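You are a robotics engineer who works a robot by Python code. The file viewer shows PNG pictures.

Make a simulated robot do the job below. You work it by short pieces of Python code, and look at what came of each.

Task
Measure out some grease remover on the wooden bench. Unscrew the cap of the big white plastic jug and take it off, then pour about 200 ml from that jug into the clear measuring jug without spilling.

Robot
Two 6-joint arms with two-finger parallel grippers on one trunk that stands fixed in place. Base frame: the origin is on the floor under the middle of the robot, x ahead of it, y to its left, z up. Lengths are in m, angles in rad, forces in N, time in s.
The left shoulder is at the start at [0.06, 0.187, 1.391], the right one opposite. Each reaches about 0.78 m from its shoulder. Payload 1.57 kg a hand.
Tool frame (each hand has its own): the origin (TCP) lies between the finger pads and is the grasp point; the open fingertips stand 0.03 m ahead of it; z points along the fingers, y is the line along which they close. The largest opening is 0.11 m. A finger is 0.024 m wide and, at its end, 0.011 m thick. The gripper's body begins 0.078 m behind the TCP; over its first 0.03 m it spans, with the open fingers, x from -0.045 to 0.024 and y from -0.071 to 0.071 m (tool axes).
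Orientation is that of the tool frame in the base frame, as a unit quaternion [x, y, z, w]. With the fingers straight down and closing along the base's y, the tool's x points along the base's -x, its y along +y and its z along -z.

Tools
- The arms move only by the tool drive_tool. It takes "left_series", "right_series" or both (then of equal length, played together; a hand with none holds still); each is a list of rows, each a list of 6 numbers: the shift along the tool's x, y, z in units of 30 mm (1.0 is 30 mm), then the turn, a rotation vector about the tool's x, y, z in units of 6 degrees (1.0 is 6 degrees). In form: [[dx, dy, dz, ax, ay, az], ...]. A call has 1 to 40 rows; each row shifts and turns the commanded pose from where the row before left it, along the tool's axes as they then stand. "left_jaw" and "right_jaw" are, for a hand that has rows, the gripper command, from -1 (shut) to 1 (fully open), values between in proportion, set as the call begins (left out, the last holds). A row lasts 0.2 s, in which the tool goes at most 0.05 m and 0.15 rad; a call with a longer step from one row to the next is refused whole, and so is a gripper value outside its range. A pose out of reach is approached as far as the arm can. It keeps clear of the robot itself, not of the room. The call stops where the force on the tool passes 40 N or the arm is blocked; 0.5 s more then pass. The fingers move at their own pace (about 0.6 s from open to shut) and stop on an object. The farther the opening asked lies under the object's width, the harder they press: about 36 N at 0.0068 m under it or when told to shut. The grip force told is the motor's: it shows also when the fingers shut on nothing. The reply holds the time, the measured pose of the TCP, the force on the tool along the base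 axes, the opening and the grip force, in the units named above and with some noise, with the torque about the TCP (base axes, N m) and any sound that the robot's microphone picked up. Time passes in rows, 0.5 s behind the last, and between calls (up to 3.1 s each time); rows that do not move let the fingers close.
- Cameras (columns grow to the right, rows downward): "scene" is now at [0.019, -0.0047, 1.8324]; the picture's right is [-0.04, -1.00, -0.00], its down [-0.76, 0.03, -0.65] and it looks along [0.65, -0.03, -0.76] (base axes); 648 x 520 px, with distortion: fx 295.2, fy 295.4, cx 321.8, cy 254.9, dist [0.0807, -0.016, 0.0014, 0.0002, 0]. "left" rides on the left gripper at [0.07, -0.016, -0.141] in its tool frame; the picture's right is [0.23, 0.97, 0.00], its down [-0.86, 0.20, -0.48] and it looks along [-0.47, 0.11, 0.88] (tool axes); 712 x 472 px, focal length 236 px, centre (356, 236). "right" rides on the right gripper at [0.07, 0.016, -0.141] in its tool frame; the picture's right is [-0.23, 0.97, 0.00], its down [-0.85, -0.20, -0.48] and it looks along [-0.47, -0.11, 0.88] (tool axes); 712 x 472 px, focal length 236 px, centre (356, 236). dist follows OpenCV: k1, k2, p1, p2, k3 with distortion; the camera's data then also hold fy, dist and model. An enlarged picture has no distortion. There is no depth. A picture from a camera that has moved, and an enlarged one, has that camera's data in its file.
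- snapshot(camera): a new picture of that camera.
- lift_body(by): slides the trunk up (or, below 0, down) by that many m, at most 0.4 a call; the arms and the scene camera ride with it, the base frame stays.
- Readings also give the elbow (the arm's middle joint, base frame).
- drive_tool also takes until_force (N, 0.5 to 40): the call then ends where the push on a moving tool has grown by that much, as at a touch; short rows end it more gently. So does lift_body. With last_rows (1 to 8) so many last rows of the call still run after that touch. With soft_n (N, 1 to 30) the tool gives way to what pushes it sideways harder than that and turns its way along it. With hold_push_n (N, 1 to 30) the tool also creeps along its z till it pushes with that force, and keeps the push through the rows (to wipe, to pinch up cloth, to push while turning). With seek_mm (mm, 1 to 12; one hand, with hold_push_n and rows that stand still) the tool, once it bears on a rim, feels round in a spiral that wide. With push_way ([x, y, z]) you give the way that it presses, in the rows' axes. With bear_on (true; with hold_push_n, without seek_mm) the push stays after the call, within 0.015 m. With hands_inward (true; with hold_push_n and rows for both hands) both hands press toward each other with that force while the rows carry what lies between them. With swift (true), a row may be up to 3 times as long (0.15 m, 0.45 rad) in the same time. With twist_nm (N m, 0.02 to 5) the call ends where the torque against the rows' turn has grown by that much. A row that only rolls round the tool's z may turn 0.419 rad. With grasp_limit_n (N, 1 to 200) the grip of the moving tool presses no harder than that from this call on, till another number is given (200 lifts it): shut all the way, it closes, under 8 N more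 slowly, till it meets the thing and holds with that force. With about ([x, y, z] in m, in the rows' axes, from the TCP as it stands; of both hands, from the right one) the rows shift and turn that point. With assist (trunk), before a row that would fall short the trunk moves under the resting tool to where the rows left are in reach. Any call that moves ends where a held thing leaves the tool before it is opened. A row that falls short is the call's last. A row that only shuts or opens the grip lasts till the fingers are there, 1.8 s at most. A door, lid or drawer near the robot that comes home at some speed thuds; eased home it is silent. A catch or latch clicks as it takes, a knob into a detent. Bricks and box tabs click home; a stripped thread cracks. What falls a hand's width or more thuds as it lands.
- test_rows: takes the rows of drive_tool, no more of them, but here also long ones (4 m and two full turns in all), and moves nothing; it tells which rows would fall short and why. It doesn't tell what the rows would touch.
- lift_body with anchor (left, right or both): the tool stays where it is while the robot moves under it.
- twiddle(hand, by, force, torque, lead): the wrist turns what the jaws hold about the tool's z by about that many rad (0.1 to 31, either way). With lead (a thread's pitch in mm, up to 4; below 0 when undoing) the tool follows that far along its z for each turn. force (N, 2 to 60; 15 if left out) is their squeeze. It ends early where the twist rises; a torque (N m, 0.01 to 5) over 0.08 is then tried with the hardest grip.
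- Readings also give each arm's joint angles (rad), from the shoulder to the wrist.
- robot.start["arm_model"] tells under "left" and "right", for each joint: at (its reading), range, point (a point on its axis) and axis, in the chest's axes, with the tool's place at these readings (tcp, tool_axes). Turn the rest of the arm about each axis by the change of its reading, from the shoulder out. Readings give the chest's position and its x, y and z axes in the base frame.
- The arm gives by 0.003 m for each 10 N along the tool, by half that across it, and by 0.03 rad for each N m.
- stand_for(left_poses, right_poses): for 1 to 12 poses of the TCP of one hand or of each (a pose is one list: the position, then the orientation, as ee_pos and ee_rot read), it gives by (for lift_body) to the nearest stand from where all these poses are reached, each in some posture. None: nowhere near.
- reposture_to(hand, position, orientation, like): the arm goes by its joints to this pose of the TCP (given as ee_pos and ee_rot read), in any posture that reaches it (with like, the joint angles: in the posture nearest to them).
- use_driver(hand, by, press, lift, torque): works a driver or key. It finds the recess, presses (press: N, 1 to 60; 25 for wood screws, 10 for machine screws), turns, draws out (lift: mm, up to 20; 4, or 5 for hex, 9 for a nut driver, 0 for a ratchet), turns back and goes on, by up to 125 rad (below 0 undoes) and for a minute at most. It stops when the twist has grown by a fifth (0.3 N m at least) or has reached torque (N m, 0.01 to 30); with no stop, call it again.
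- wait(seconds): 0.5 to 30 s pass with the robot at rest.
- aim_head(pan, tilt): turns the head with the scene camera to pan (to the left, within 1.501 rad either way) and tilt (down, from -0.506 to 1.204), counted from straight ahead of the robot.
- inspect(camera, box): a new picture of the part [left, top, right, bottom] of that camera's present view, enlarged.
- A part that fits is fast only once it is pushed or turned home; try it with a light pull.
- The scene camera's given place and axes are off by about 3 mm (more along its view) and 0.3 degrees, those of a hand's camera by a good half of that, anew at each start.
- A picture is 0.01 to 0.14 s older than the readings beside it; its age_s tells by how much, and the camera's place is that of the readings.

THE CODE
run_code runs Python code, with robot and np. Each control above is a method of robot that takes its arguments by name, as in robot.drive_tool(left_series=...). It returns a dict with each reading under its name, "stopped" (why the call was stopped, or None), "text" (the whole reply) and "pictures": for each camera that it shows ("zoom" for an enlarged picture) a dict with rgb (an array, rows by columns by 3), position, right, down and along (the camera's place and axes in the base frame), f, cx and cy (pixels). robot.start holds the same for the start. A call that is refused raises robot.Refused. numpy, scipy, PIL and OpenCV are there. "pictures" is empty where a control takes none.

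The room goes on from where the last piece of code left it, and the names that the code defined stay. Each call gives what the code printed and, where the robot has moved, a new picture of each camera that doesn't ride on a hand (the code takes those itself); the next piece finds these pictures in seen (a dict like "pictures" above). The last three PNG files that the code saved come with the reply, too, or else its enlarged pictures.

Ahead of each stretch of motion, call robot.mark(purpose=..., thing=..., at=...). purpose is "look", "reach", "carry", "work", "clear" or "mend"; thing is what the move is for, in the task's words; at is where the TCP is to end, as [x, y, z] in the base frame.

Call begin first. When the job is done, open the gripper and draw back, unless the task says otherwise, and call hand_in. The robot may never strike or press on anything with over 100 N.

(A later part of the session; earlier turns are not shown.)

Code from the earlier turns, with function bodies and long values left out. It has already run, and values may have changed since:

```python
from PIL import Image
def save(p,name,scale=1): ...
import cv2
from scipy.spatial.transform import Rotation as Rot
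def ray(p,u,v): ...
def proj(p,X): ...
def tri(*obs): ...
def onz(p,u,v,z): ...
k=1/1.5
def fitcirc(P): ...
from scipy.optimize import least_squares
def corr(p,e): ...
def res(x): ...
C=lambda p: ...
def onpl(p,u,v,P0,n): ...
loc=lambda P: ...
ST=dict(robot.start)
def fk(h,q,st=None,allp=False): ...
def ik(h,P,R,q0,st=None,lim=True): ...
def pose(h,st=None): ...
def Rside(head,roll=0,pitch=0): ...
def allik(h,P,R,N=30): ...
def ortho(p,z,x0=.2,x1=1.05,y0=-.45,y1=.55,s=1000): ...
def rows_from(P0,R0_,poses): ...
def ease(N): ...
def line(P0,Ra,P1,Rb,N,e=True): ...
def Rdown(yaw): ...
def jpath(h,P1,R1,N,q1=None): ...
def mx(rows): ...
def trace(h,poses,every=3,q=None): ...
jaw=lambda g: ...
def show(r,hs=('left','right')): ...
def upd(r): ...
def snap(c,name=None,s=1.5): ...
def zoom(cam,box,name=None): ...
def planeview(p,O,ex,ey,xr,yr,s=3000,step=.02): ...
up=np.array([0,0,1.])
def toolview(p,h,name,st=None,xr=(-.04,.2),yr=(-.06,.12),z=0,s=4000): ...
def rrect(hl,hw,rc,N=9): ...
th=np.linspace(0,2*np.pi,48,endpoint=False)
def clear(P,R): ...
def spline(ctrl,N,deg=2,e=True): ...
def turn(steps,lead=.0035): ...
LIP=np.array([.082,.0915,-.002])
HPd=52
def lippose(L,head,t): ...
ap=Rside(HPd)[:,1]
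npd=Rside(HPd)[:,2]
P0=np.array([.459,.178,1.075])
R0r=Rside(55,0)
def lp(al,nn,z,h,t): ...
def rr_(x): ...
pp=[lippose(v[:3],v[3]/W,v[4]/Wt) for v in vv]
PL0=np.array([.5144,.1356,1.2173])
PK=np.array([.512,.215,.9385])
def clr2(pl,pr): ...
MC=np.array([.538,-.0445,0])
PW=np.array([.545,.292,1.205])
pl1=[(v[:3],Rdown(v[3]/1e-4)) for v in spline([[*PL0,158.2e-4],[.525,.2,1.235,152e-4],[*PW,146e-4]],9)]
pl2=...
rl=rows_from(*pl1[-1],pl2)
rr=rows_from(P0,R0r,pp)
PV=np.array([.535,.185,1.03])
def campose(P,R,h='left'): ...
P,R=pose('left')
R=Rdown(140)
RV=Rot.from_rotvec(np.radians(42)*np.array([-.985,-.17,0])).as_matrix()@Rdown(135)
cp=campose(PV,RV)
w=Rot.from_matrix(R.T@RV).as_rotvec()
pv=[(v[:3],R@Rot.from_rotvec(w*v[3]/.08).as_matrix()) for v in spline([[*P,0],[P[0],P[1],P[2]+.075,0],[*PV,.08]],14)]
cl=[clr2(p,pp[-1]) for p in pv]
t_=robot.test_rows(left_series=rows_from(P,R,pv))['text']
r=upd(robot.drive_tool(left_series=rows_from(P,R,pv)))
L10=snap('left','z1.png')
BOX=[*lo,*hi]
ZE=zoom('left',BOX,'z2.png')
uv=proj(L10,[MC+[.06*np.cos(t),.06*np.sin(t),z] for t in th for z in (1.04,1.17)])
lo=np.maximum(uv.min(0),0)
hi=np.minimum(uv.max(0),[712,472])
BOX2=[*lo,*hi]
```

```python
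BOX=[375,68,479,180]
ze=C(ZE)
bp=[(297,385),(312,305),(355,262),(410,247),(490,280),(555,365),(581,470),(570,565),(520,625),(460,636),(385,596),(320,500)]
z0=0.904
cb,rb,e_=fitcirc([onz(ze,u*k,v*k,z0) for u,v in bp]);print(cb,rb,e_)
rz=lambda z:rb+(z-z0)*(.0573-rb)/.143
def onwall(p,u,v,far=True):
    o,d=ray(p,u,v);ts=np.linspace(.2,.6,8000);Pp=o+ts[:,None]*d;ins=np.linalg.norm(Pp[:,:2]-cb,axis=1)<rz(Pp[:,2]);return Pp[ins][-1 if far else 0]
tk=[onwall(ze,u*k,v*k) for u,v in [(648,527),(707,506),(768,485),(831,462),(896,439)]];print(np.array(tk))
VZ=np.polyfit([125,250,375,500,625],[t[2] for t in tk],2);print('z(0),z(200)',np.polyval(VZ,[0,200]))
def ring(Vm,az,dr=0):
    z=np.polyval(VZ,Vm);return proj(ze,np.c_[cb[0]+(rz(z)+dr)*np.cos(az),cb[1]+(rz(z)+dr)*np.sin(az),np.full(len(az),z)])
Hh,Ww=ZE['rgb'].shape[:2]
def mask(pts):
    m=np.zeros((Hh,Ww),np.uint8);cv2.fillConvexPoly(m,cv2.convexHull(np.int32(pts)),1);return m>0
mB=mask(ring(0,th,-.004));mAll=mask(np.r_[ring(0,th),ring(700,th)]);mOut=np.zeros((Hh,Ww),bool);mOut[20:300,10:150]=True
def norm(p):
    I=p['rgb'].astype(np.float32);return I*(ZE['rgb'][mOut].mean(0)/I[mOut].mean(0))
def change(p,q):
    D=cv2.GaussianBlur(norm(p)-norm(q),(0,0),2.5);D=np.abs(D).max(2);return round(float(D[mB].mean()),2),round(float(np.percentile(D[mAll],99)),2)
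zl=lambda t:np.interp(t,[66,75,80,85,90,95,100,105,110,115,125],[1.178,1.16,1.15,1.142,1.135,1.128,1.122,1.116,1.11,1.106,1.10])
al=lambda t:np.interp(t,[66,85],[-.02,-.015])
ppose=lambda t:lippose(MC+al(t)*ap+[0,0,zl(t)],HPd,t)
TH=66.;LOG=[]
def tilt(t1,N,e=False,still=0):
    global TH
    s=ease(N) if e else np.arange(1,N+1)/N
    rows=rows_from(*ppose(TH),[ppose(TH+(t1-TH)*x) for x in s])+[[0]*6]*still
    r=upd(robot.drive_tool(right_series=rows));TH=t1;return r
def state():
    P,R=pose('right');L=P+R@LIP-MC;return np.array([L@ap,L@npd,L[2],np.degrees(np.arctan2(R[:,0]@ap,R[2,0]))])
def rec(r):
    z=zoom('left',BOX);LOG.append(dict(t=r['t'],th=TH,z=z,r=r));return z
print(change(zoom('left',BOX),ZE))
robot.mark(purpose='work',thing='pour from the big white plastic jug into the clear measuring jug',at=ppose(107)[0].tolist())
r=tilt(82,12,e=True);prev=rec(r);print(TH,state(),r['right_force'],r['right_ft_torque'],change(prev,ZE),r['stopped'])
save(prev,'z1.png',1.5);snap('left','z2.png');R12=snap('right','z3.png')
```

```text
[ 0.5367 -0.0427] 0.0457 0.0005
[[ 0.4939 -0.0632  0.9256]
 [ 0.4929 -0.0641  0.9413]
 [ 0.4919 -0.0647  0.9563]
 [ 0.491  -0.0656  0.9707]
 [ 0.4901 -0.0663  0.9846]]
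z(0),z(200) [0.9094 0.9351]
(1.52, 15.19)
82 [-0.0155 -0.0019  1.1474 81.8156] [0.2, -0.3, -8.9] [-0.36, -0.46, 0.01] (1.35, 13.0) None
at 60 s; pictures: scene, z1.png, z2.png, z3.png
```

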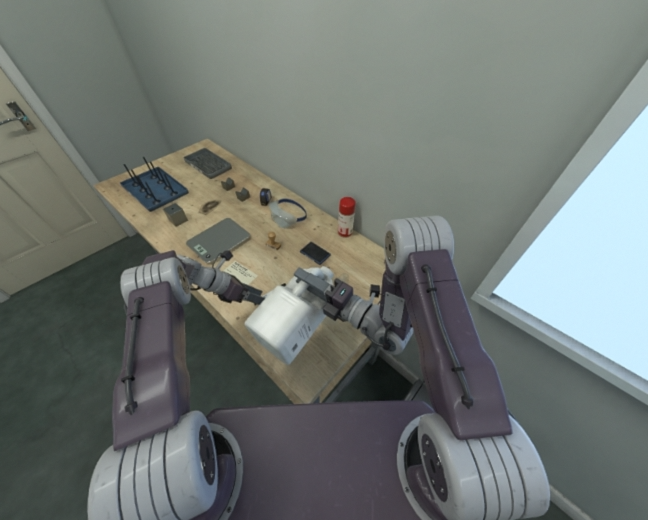

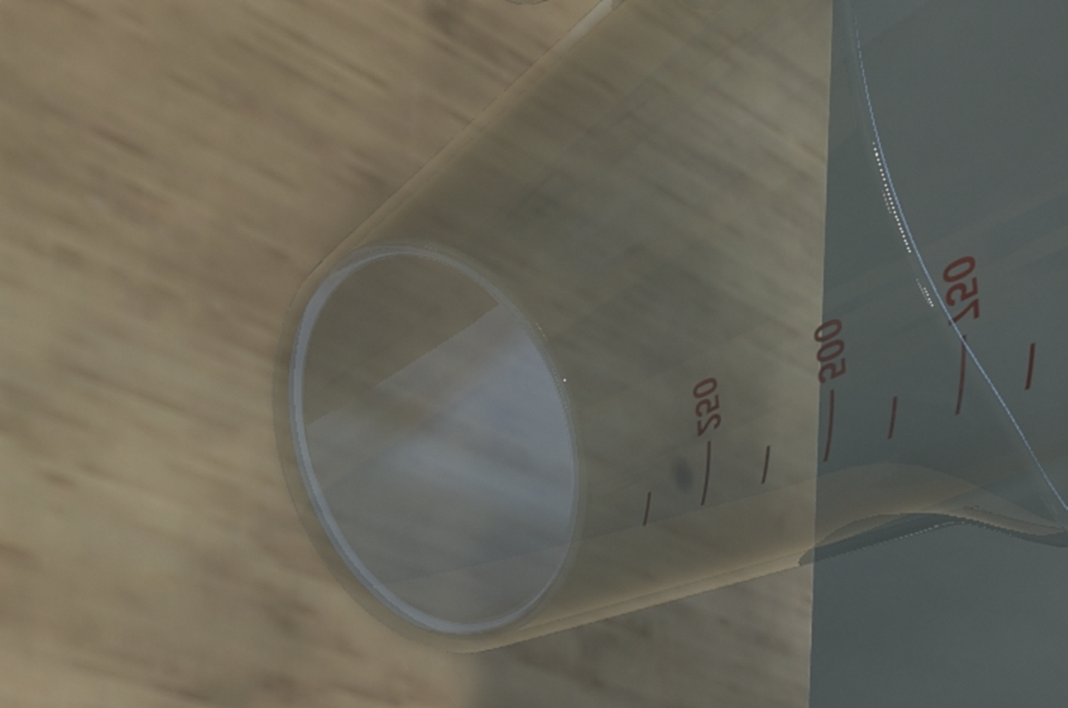

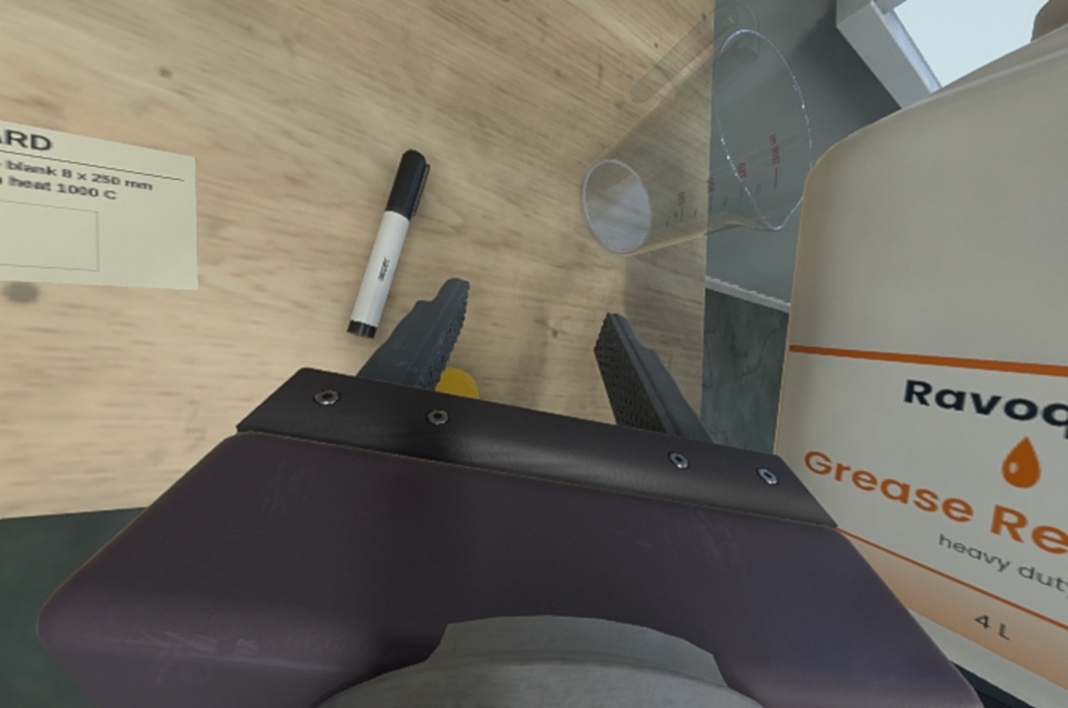

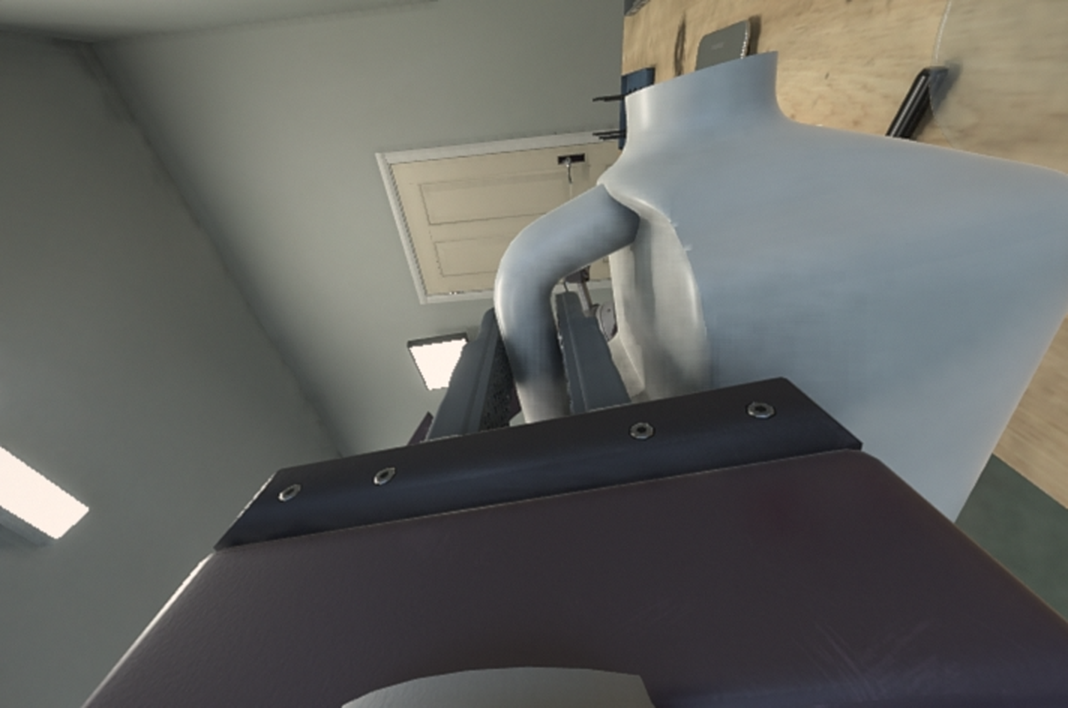

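```python
BOX=[375,68,478,179]
prev=zoom('left',BOX);c0=change(prev,zoom('left',BOX));print(c0,change(prev,ZE))
while TH<112:
    r=tilt(TH+2,3);z=rec(r);c=change(z,prev);prev=z
    print(r['t'],TH,state(),r['right_force'],r['right_ft_torque'],c,r['stopped'],[l for l in r['text'].split('\n') if 'sound' in l or 'hear' in l])
    if r['stopped'] or c[0]>max(2.5,2.5*c0[0]) or c[1]>max(6,2.5*c0[1]): break
save(z,'z1.png',1.5);snap('left','z2.png');R12=snap('right','z3.png')
```

```text
(0.28, 0.64) (1.07, 3.64)
61.1 84 [-0.0143 -0.0006  1.1437 84.0214] [0.0, 0.3, -8.7] [-0.33, -0.39, 0.01] (0.44, 2.74) None []
62.1 86 [-0.014  -0.0001  1.1418 85.6946] [0.1, -0.1, -8.9] [-0.35, -0.42, -0.04] (0.35, 1.3) None []
63.1 88 [-0.0126 -0.0008  1.1378 87.8709] [0.2, 0.2, -8.1] [-0.4, -0.46, -0.02] (0.46, 1.5) None []
64.1 90 [-0.0148 -0.0013  1.1348 89.9736] [-0.2, 0.2, -7.2] [-0.33, -0.42, 0.01] (0.41, 1.21) None []
65.0 92 [-0.0144 -0.0006  1.1324 91.9955] [0.6, -0.6, -8.0] [-0.38, -0.41, 0.04] (0.39, 1.93) None []
66.0 94 [-0.0123 -0.0007  1.1297 93.7679] [0.5, 0.4, -8.9] [-0.38, -0.44, 0.0] (0.43, 2.14) None []
67.0 96 [-0.0152 -0.0016  1.1275 95.97  ] [0.6, -0.3, -8.3] [-0.35, -0.43, 0.01] (0.4, 1.02) None []
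68.1 98 [-0.0166 -0.003   1.1242 97.8943] [0.2, -0.9, -8.5] [-0.35, -0.44, 0.01] (0.44, 0.99) None []
69.2 100 [-0.0134  0.0005  1.1224 99.6995] [0.5, -0.3, -8.2] [-0.37, -0.42, 0.0] (0.62, 1.74) None []
70.4 102 [ -0.0143  -0.0006   1.1212 101.96  ] [0.6, -0.2, -8.0] [-0.24, -0.5, -0.04] (0.71, 2.03) None []
71.4 104 [ -0.0153  -0.0009   1.1168 103.903 ] [-0.8, -0.2, -7.8] [-0.35, -0.45, -0.03] (0.41, 1.74) None []
72.7 106 [ -0.0144  -0.0015   1.1162 105.8506] [0.4, -0.4, -7.9] [-0.29, -0.4, 0.02] (0.43, 1.66) None []
73.8 108 [ -0.0141  -0.0015   1.1134 107.922 ] [-0.3, 0.1, -8.7] [-0.35, -0.4, 0.01] (2.97, 14.86) None []
at 75 s; pictures: scene, z1.png, z2.png, z3.png
```

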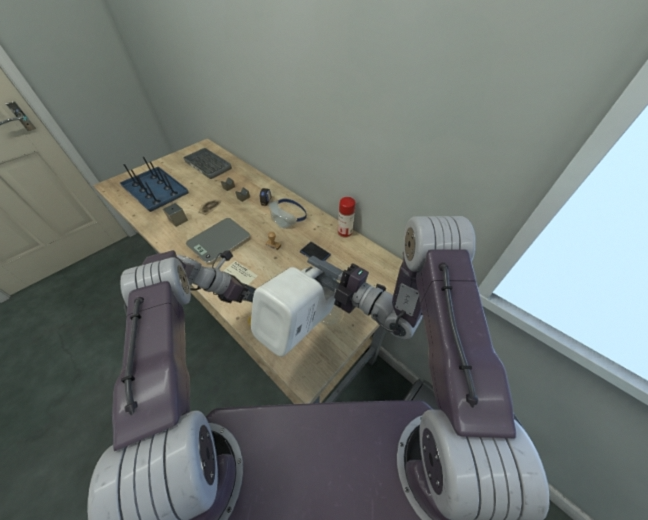

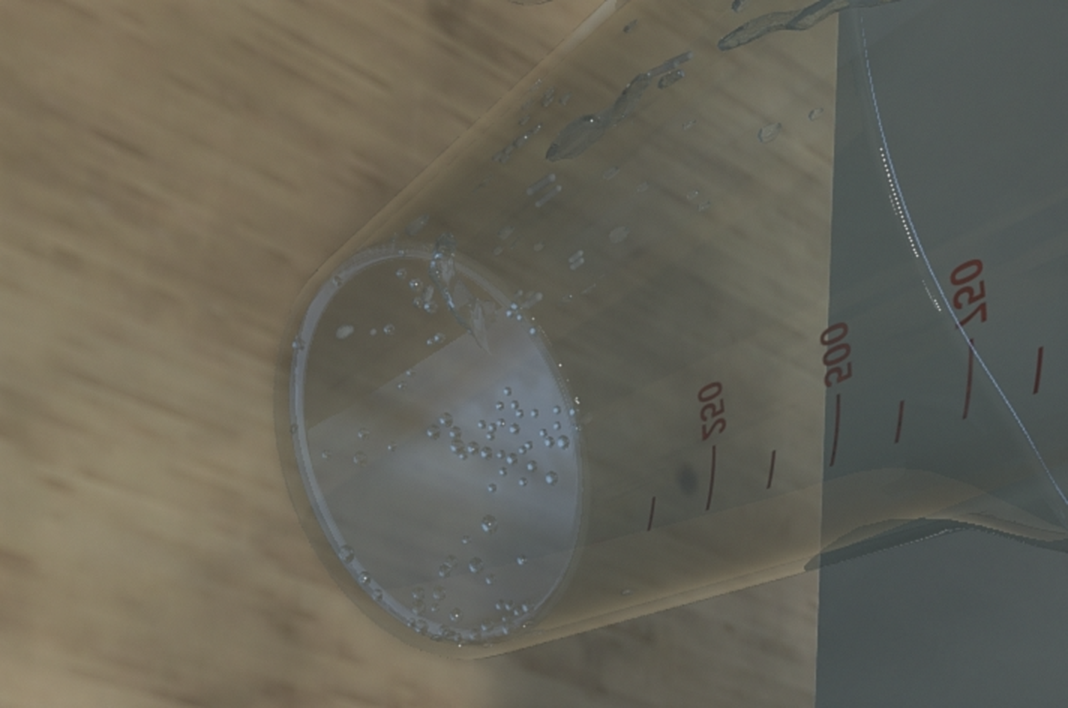

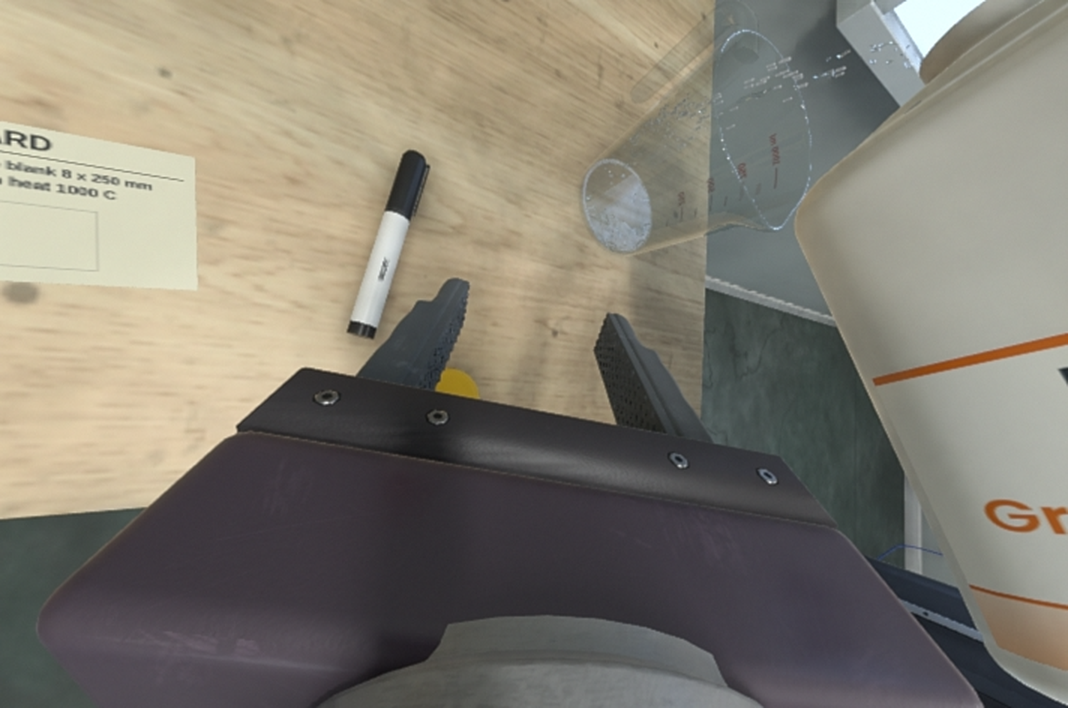

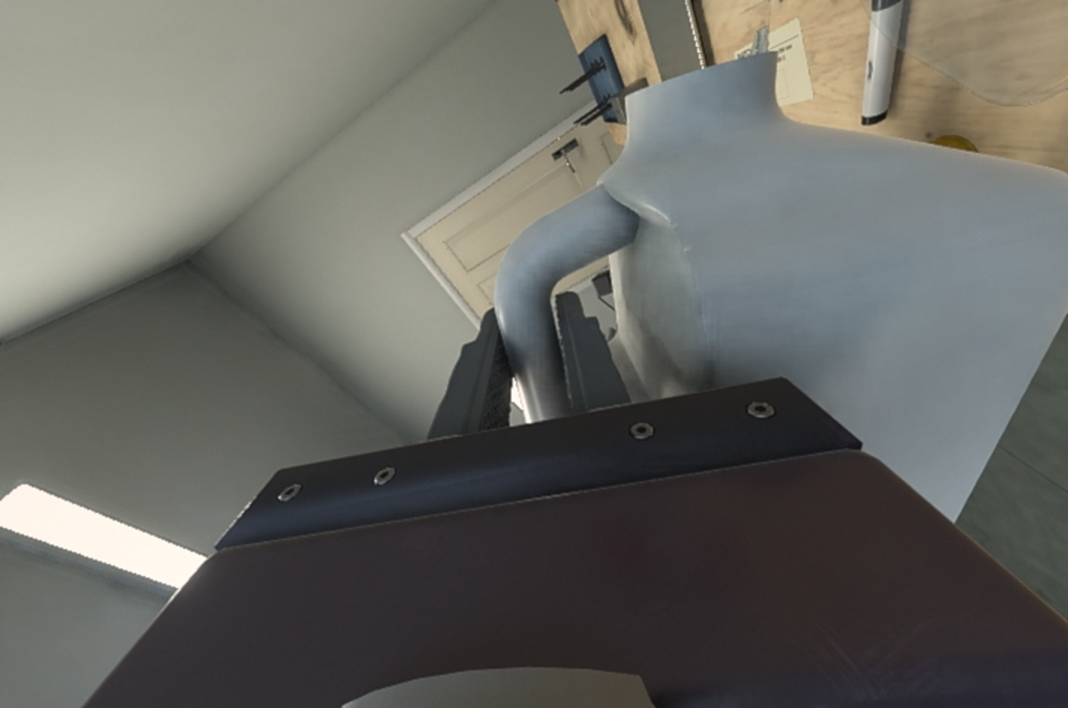

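```python
z=zoom('left',BOX,'z1.png');zoom('left',[440,0,660,160],'z2.png');zoom('right',[440,0,712,130],'z3.png')
```

```text
at 79 s; pictures: z1.png, z2.png, z3.png
```

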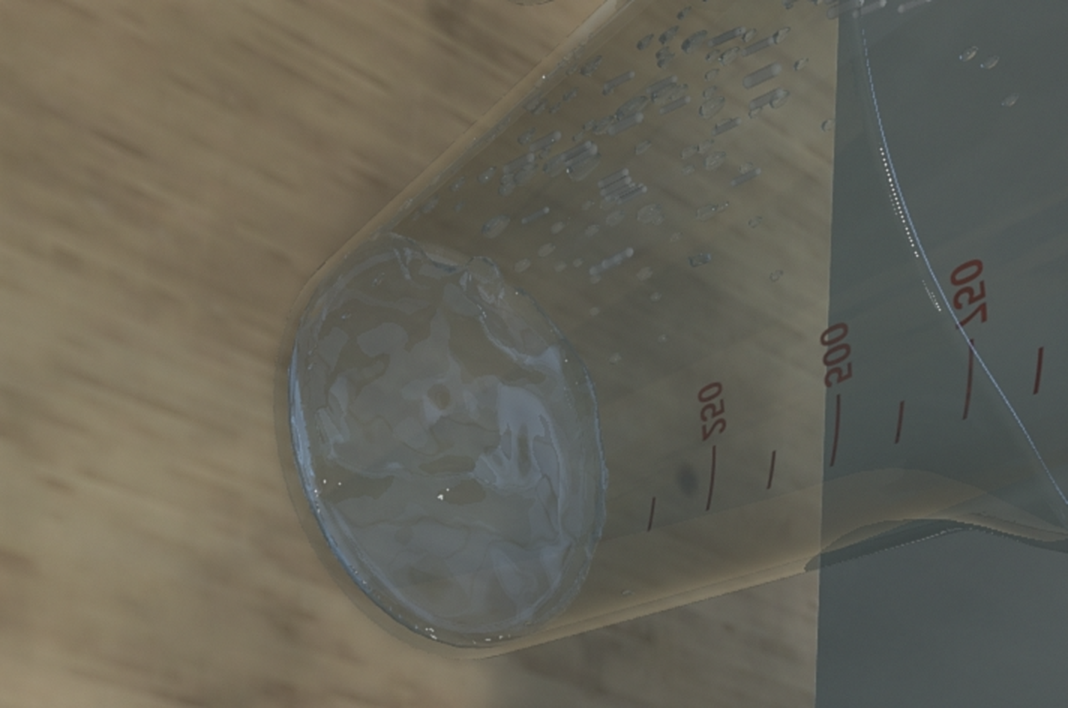

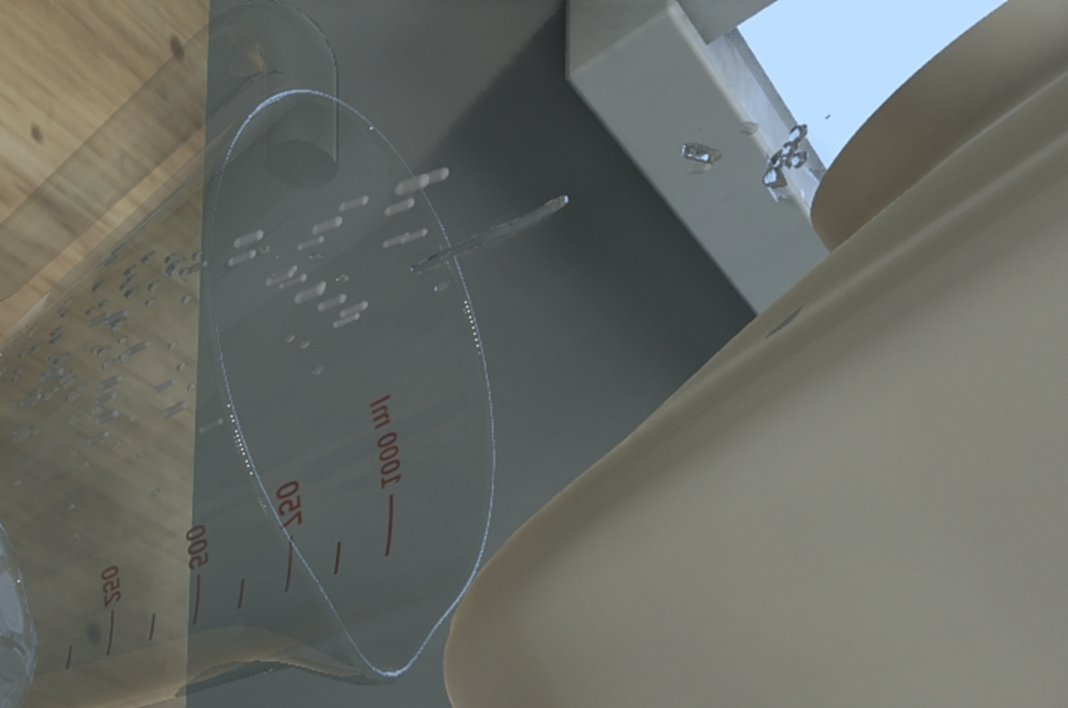

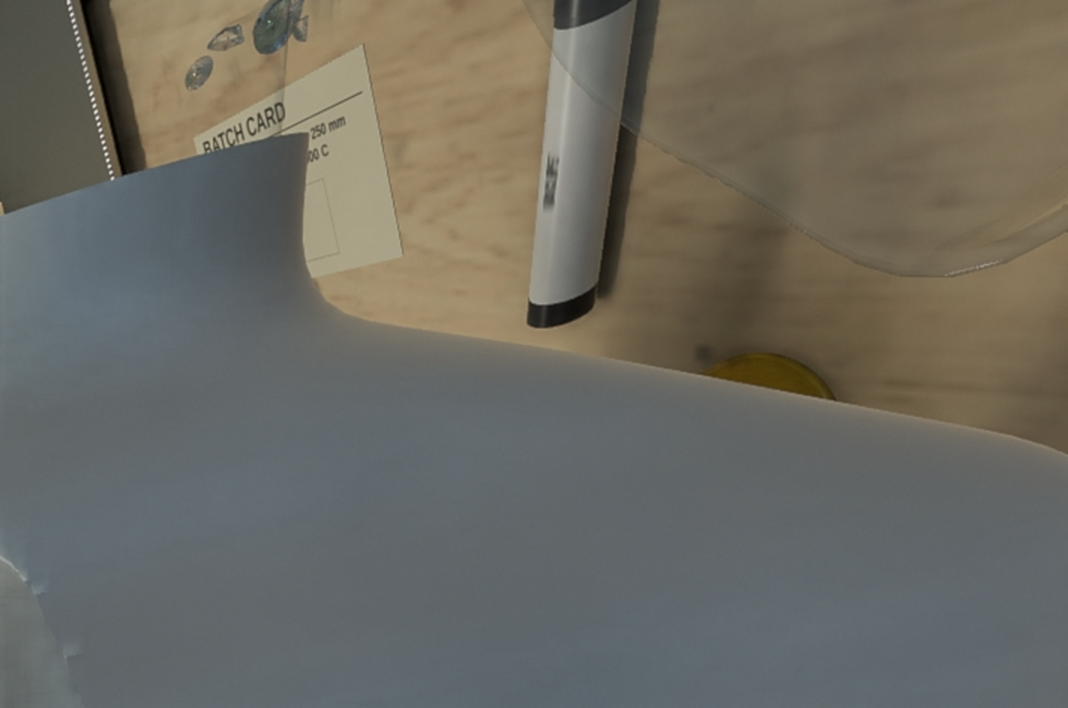

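```python
old=ppose(TH)
al=lambda t:np.interp(t,[66,85,100],[-.02,-.02,-.027])
zl=lambda t:np.interp(t,[66,75,80,85,90,95,100,105,110,115,125],[1.178,1.16,1.15,1.142,1.135,1.128,1.121,1.114,1.107,1.102,1.095])
TH=108.7
r=upd(robot.drive_tool(right_series=rows_from(*old,line(*old,*ppose(TH),6))));z=rec(r);print(r['t'],state(),r['right_force'],r['right_ft_torque'],r['stopped'],clear(*ppose(TH)))
def ov(z,name):
    im=cv2.resize(z['rgb'],None,fx=1.5,fy=1.5,interpolation=cv2.INTER_CUBIC).astype(np.float32);im=np.clip((im-50)*2.4,0,255).astype(np.uint8)
    a0=np.arctan2(tk[0][1]-cb[1],tk[0][0]-cb[0])
    for Vm in range(0,251,25):
        q=(ring(Vm,np.array([a0-.03,a0-(.2 if Vm%100==0 else .1)]))*1.5+[1,3]).round().astype(int);cv2.line(im,tuple(q[0]),tuple(q[1]),(255,255,0),1)
    Image.fromarray(im).save(name)
ov(z,'z1.png');zoom('left',[440,0,660,160],'z2.png')
```

```text
83.3 [ -0.0278  -0.0018   1.1085 108.5567] [-0.2, 0.1, -7.1] [-0.3, -0.4, 0.02] None (np.float64(0.022), np.float64(0.105))
at 84 s; pictures: scene, z1.png, z2.png
```

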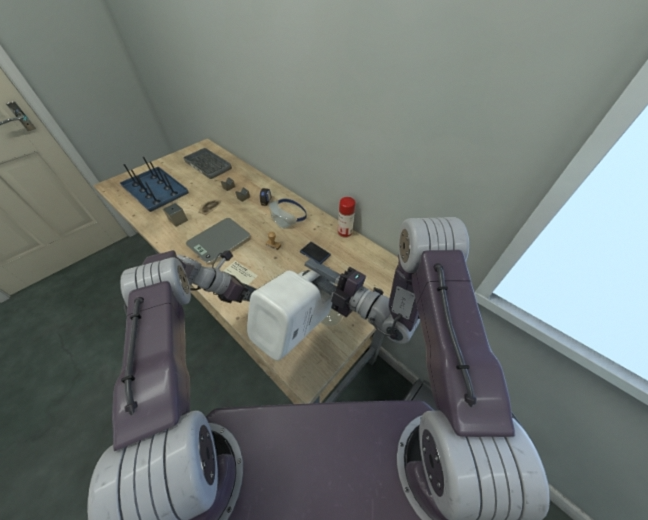

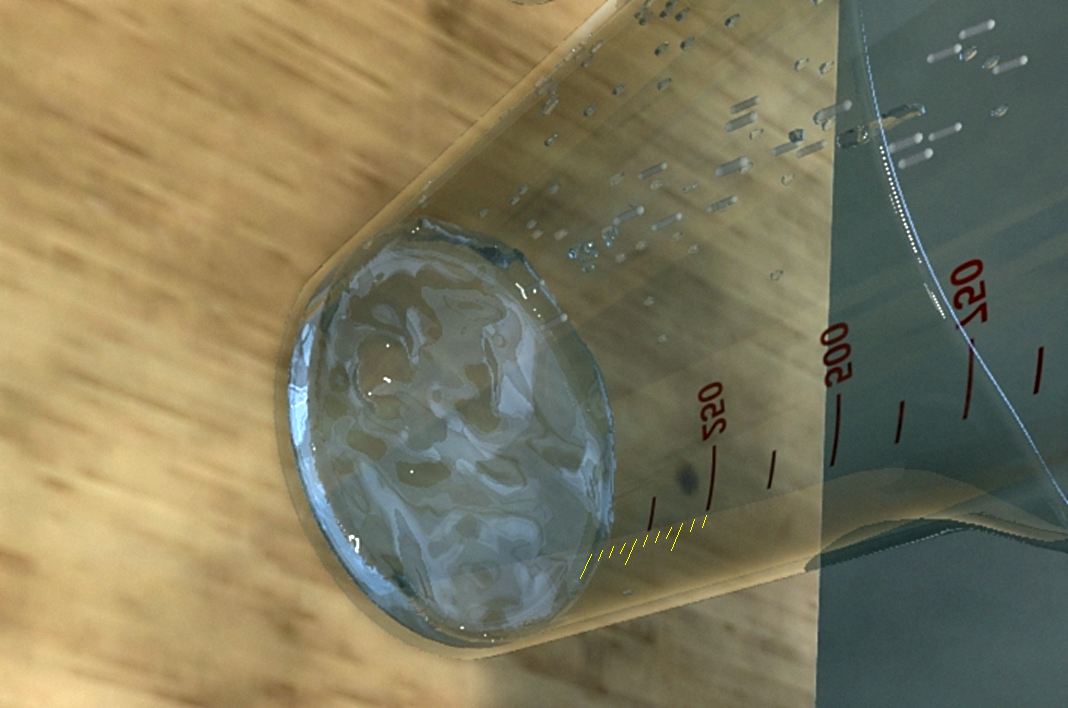

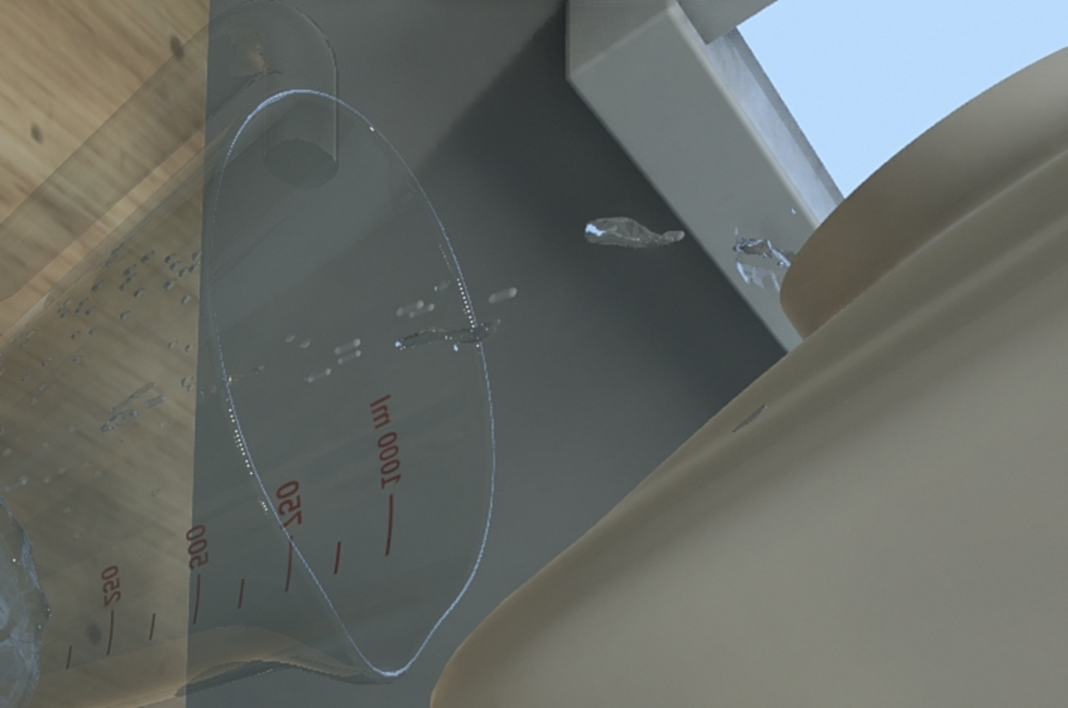

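```python
r=tilt(110.7,10);z=rec(r);print(r['t'],state(),r['right_force'],r['right_ft_torque'],r['stopped'])
ov(z,'z1.png');zoom('left',[440,0,660,160],'z2.png')
```

```text
89.1 [ -0.0268   0.       1.1063 110.8689] [0.1, 0.6, -7.0] [-0.3, -0.4, 0.03] None
at 90 s; pictures: scene, z1.png, z2.png
```

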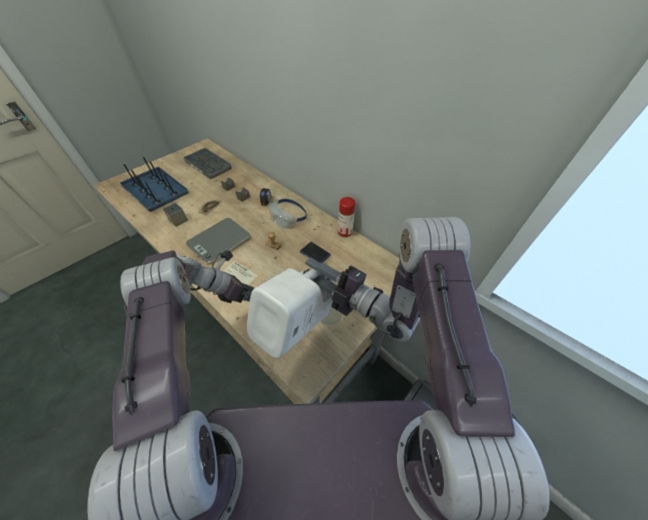

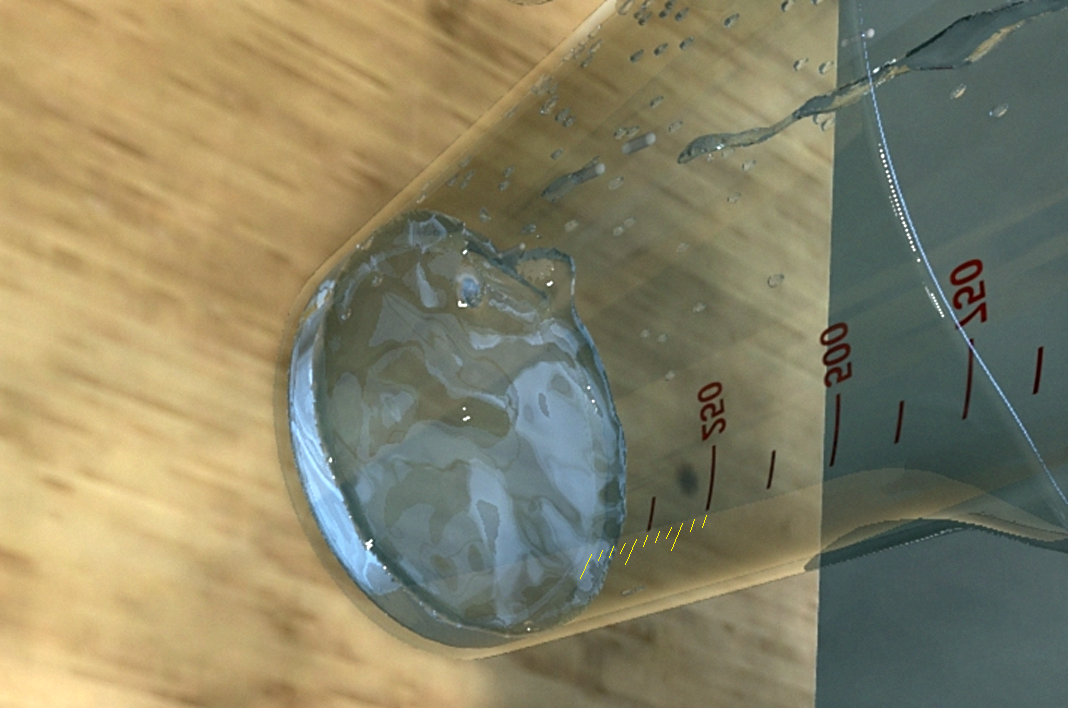

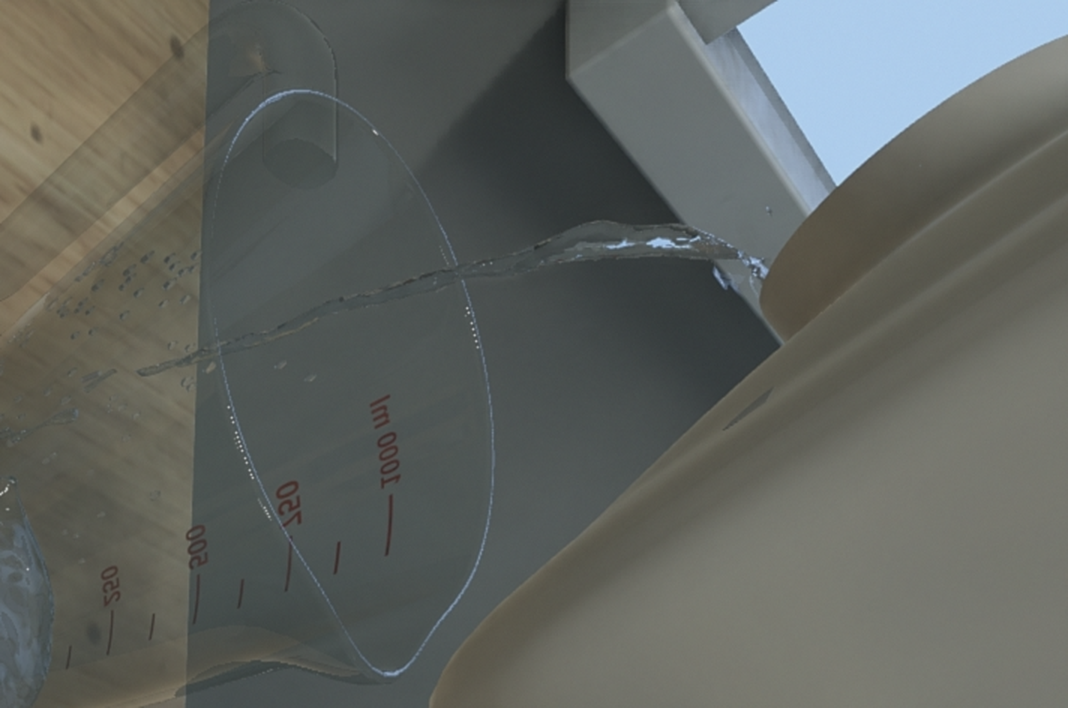

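```python
r=tilt(111.8,6);z=rec(r);print(r['t'],state(),r['right_force'],r['right_ft_torque'],r['stopped'])
ov(z,'z1.png')
```

```text
94.1 [ -0.0267  -0.0023   1.1071 111.7017] [-0.5, -0.2, -6.5] [-0.33, -0.39, 0.0] None
at 94 s; pictures: scene, z1.png
```

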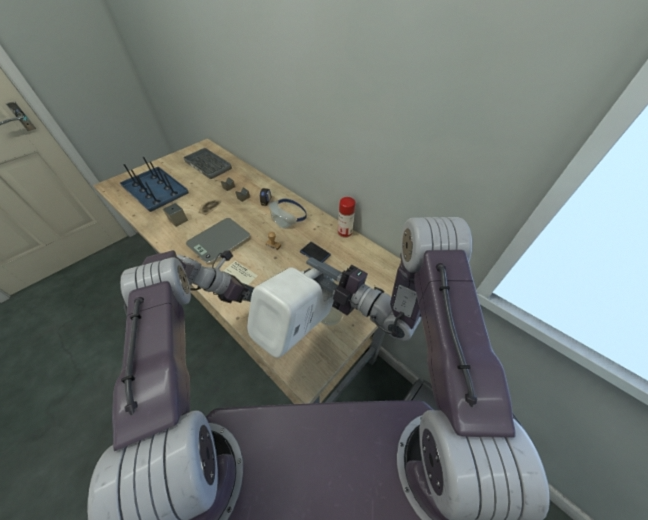

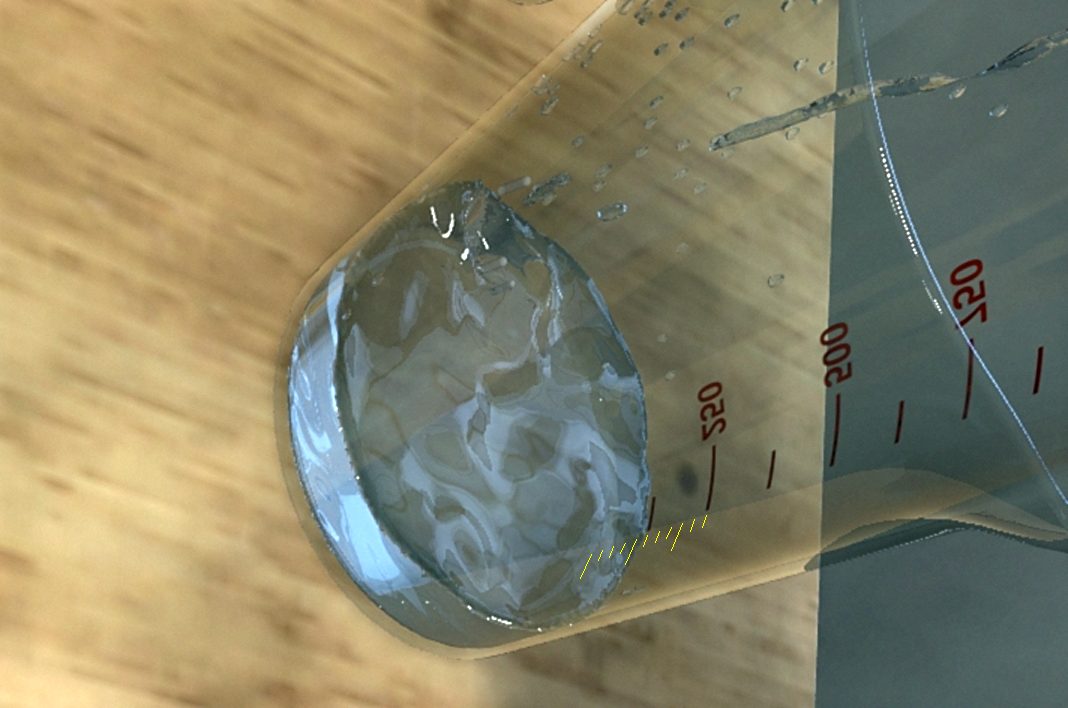

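```python
zprev=z
r=upd(robot.wait(seconds=1.0));z=rec(r);print(r['t'],r['right_mean force'],r['right_ft_torque'])
ov(z,'z1.png')
def fitlevel(pts,p):
    def f(x): return [np.linalg.norm(onpl(p,u*k,v*k,np.array([0,0,x[0]]),up)[:2]-cb)-x[1] for u,v in pts]
    s=least_squares(f,[.92,.048],diff_step=1e-4);return s.x,np.std(s.fun)
pz=dict(ze);pz.update(f=zprev['f'],cx=zprev['cx'],cy=zprev['cy']);print(ZE['f'],ZE['cx'],ZE['cy'],pz['f'],pz['cx'],pz['cy'])
print('surface',fitlevel([(345,290),(336,380),(365,495),(420,567),(490,615),(645,420),(649,480),(640,540),(610,600),(600,300)],pz))
print('liquid bottom near',[np.linalg.norm(onpl(pz,u*k,v*k,np.array([0,0,z0]),up)[:2]-cb).round(4) for u,v in [(288,390),(303,485),(345,570),(410,630)]])
print('outer bottom near',[np.linalg.norm(onpl(pz,u*k,v*k,np.array([0,0,.9]),up)[:2]-cb).round(4) for u,v in [(274,400),(290,495),(335,582),(410,645)]])
print(np.mean([l['r']['right_force'][2] for l in LOG[:13]]))
```

```text
98.2 [0.11, 0.09, -7.19] [-0.28, -0.4, 0.02]
1005.3 56.2 714.4 1005.3 56.2 714.4
surface (array([0.9217, 0.0488]), np.float64(0.0009458690899189592))
liquid bottom near [np.float64(0.0479), np.float64(0.048), np.float64(0.0486), np.float64(0.0489)]
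outer bottom near [np.float64(0.0488), np.float64(0.0489), np.float64(0.0495), np.float64(0.05)]
-8.261538461538462
at 98 s; pictures: scene, z1.png
```

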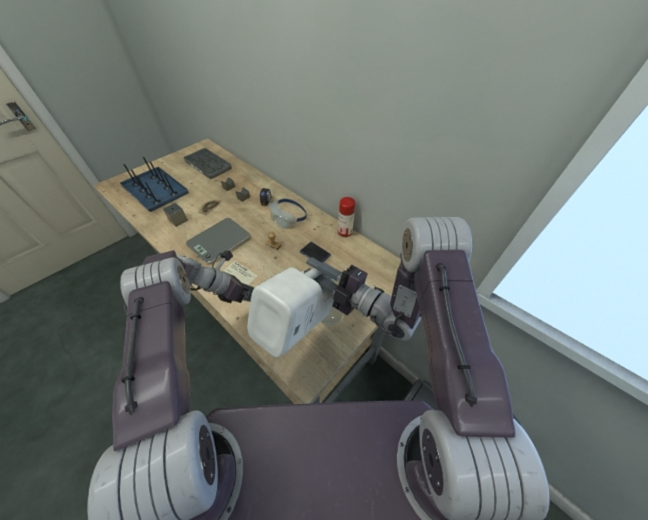

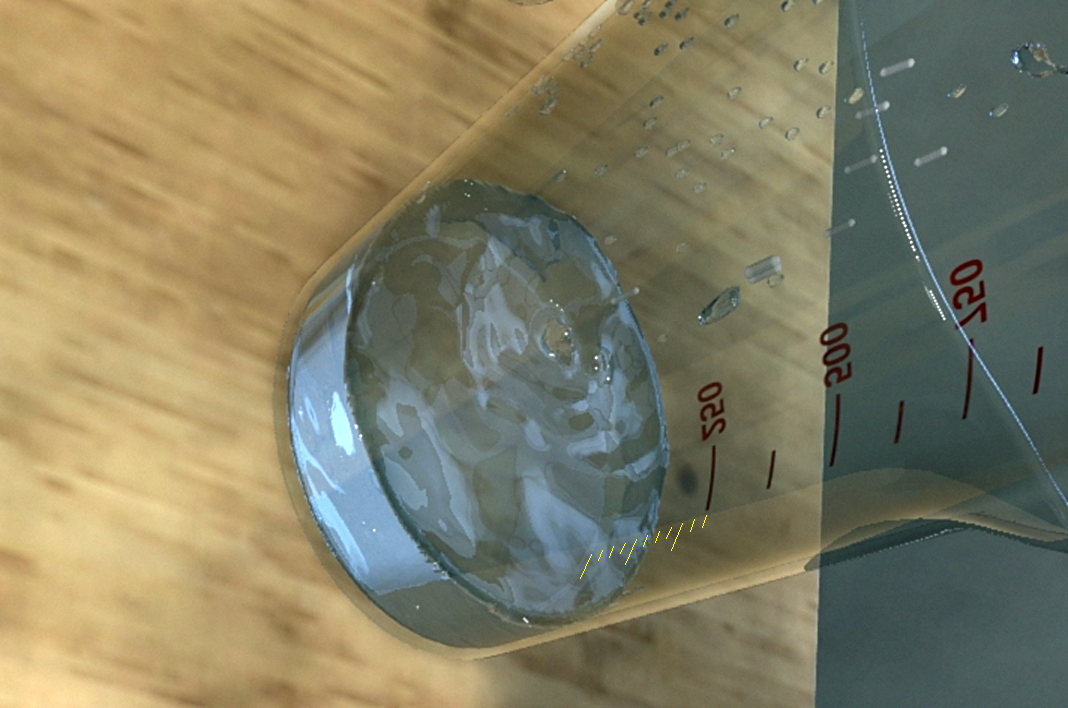

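```python
r=tilt(112.7,5);z=rec(r);print(r['t'],state(),r['right_force'],r['right_ft_torque'],r['stopped'])
ov(z,'z1.png')
print('prev',fitlevel([(355,270),(346,370),(372,470),(425,555),(500,610),(660,400),(668,460),(657,530),(625,590),(610,275),(545,205)],pz))
```

```text
102.7 [ -0.0263  -0.0016   1.105  112.6385] [-0.2, 0.5, -6.2] [-0.3, -0.33, 0.03] None
prev (array([0.9263, 0.0495]), np.float64(0.0005758475746361497))
at 103 s; pictures: scene, z1.png
```

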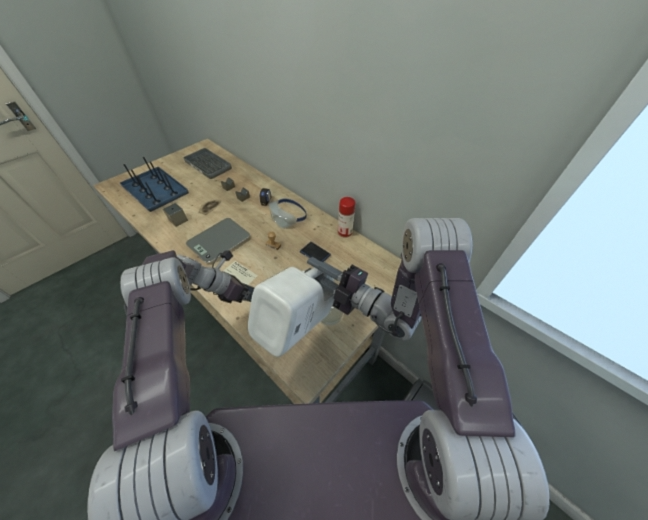

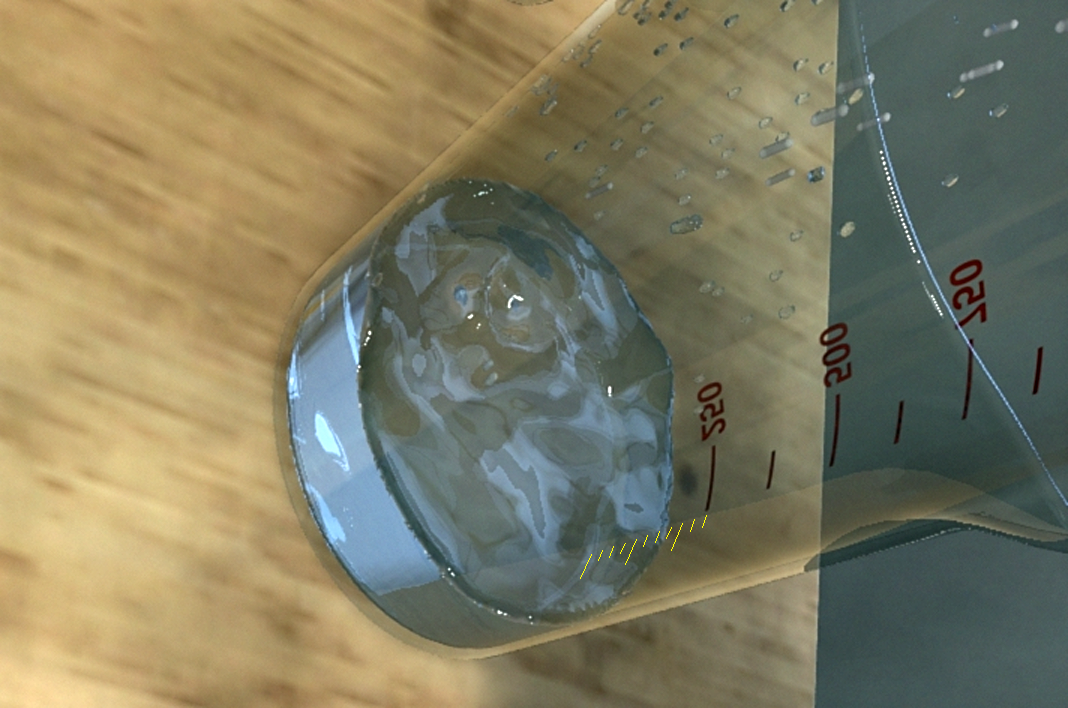

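```python
ts=[111.7,110,108,106,104,102,100.3,99.2,98.5,98.2]
r=upd(robot.drive_tool(right_series=rows_from(*ppose(TH),[ppose(t) for t in ts])));TH=ts[-1];print(r['t'],state(),r['stopped'])
r=upd(robot.wait(seconds=2.5));z=rec(r);print(r['t'],r['right_mean force'],r['right_ft_torque'])
ov(z,'z1.png');snap('left','z2.png');zoom('left',[440,0,712,180],'z3.png')
```

```text
108.1 [-0.0254 -0.0013  1.1235 98.0256] None
110.6 [-0.01, -0.02, -6.59] [-0.27, -0.33, 0.01]
at 111 s; pictures: scene, z1.png, z2.png, z3.png
```

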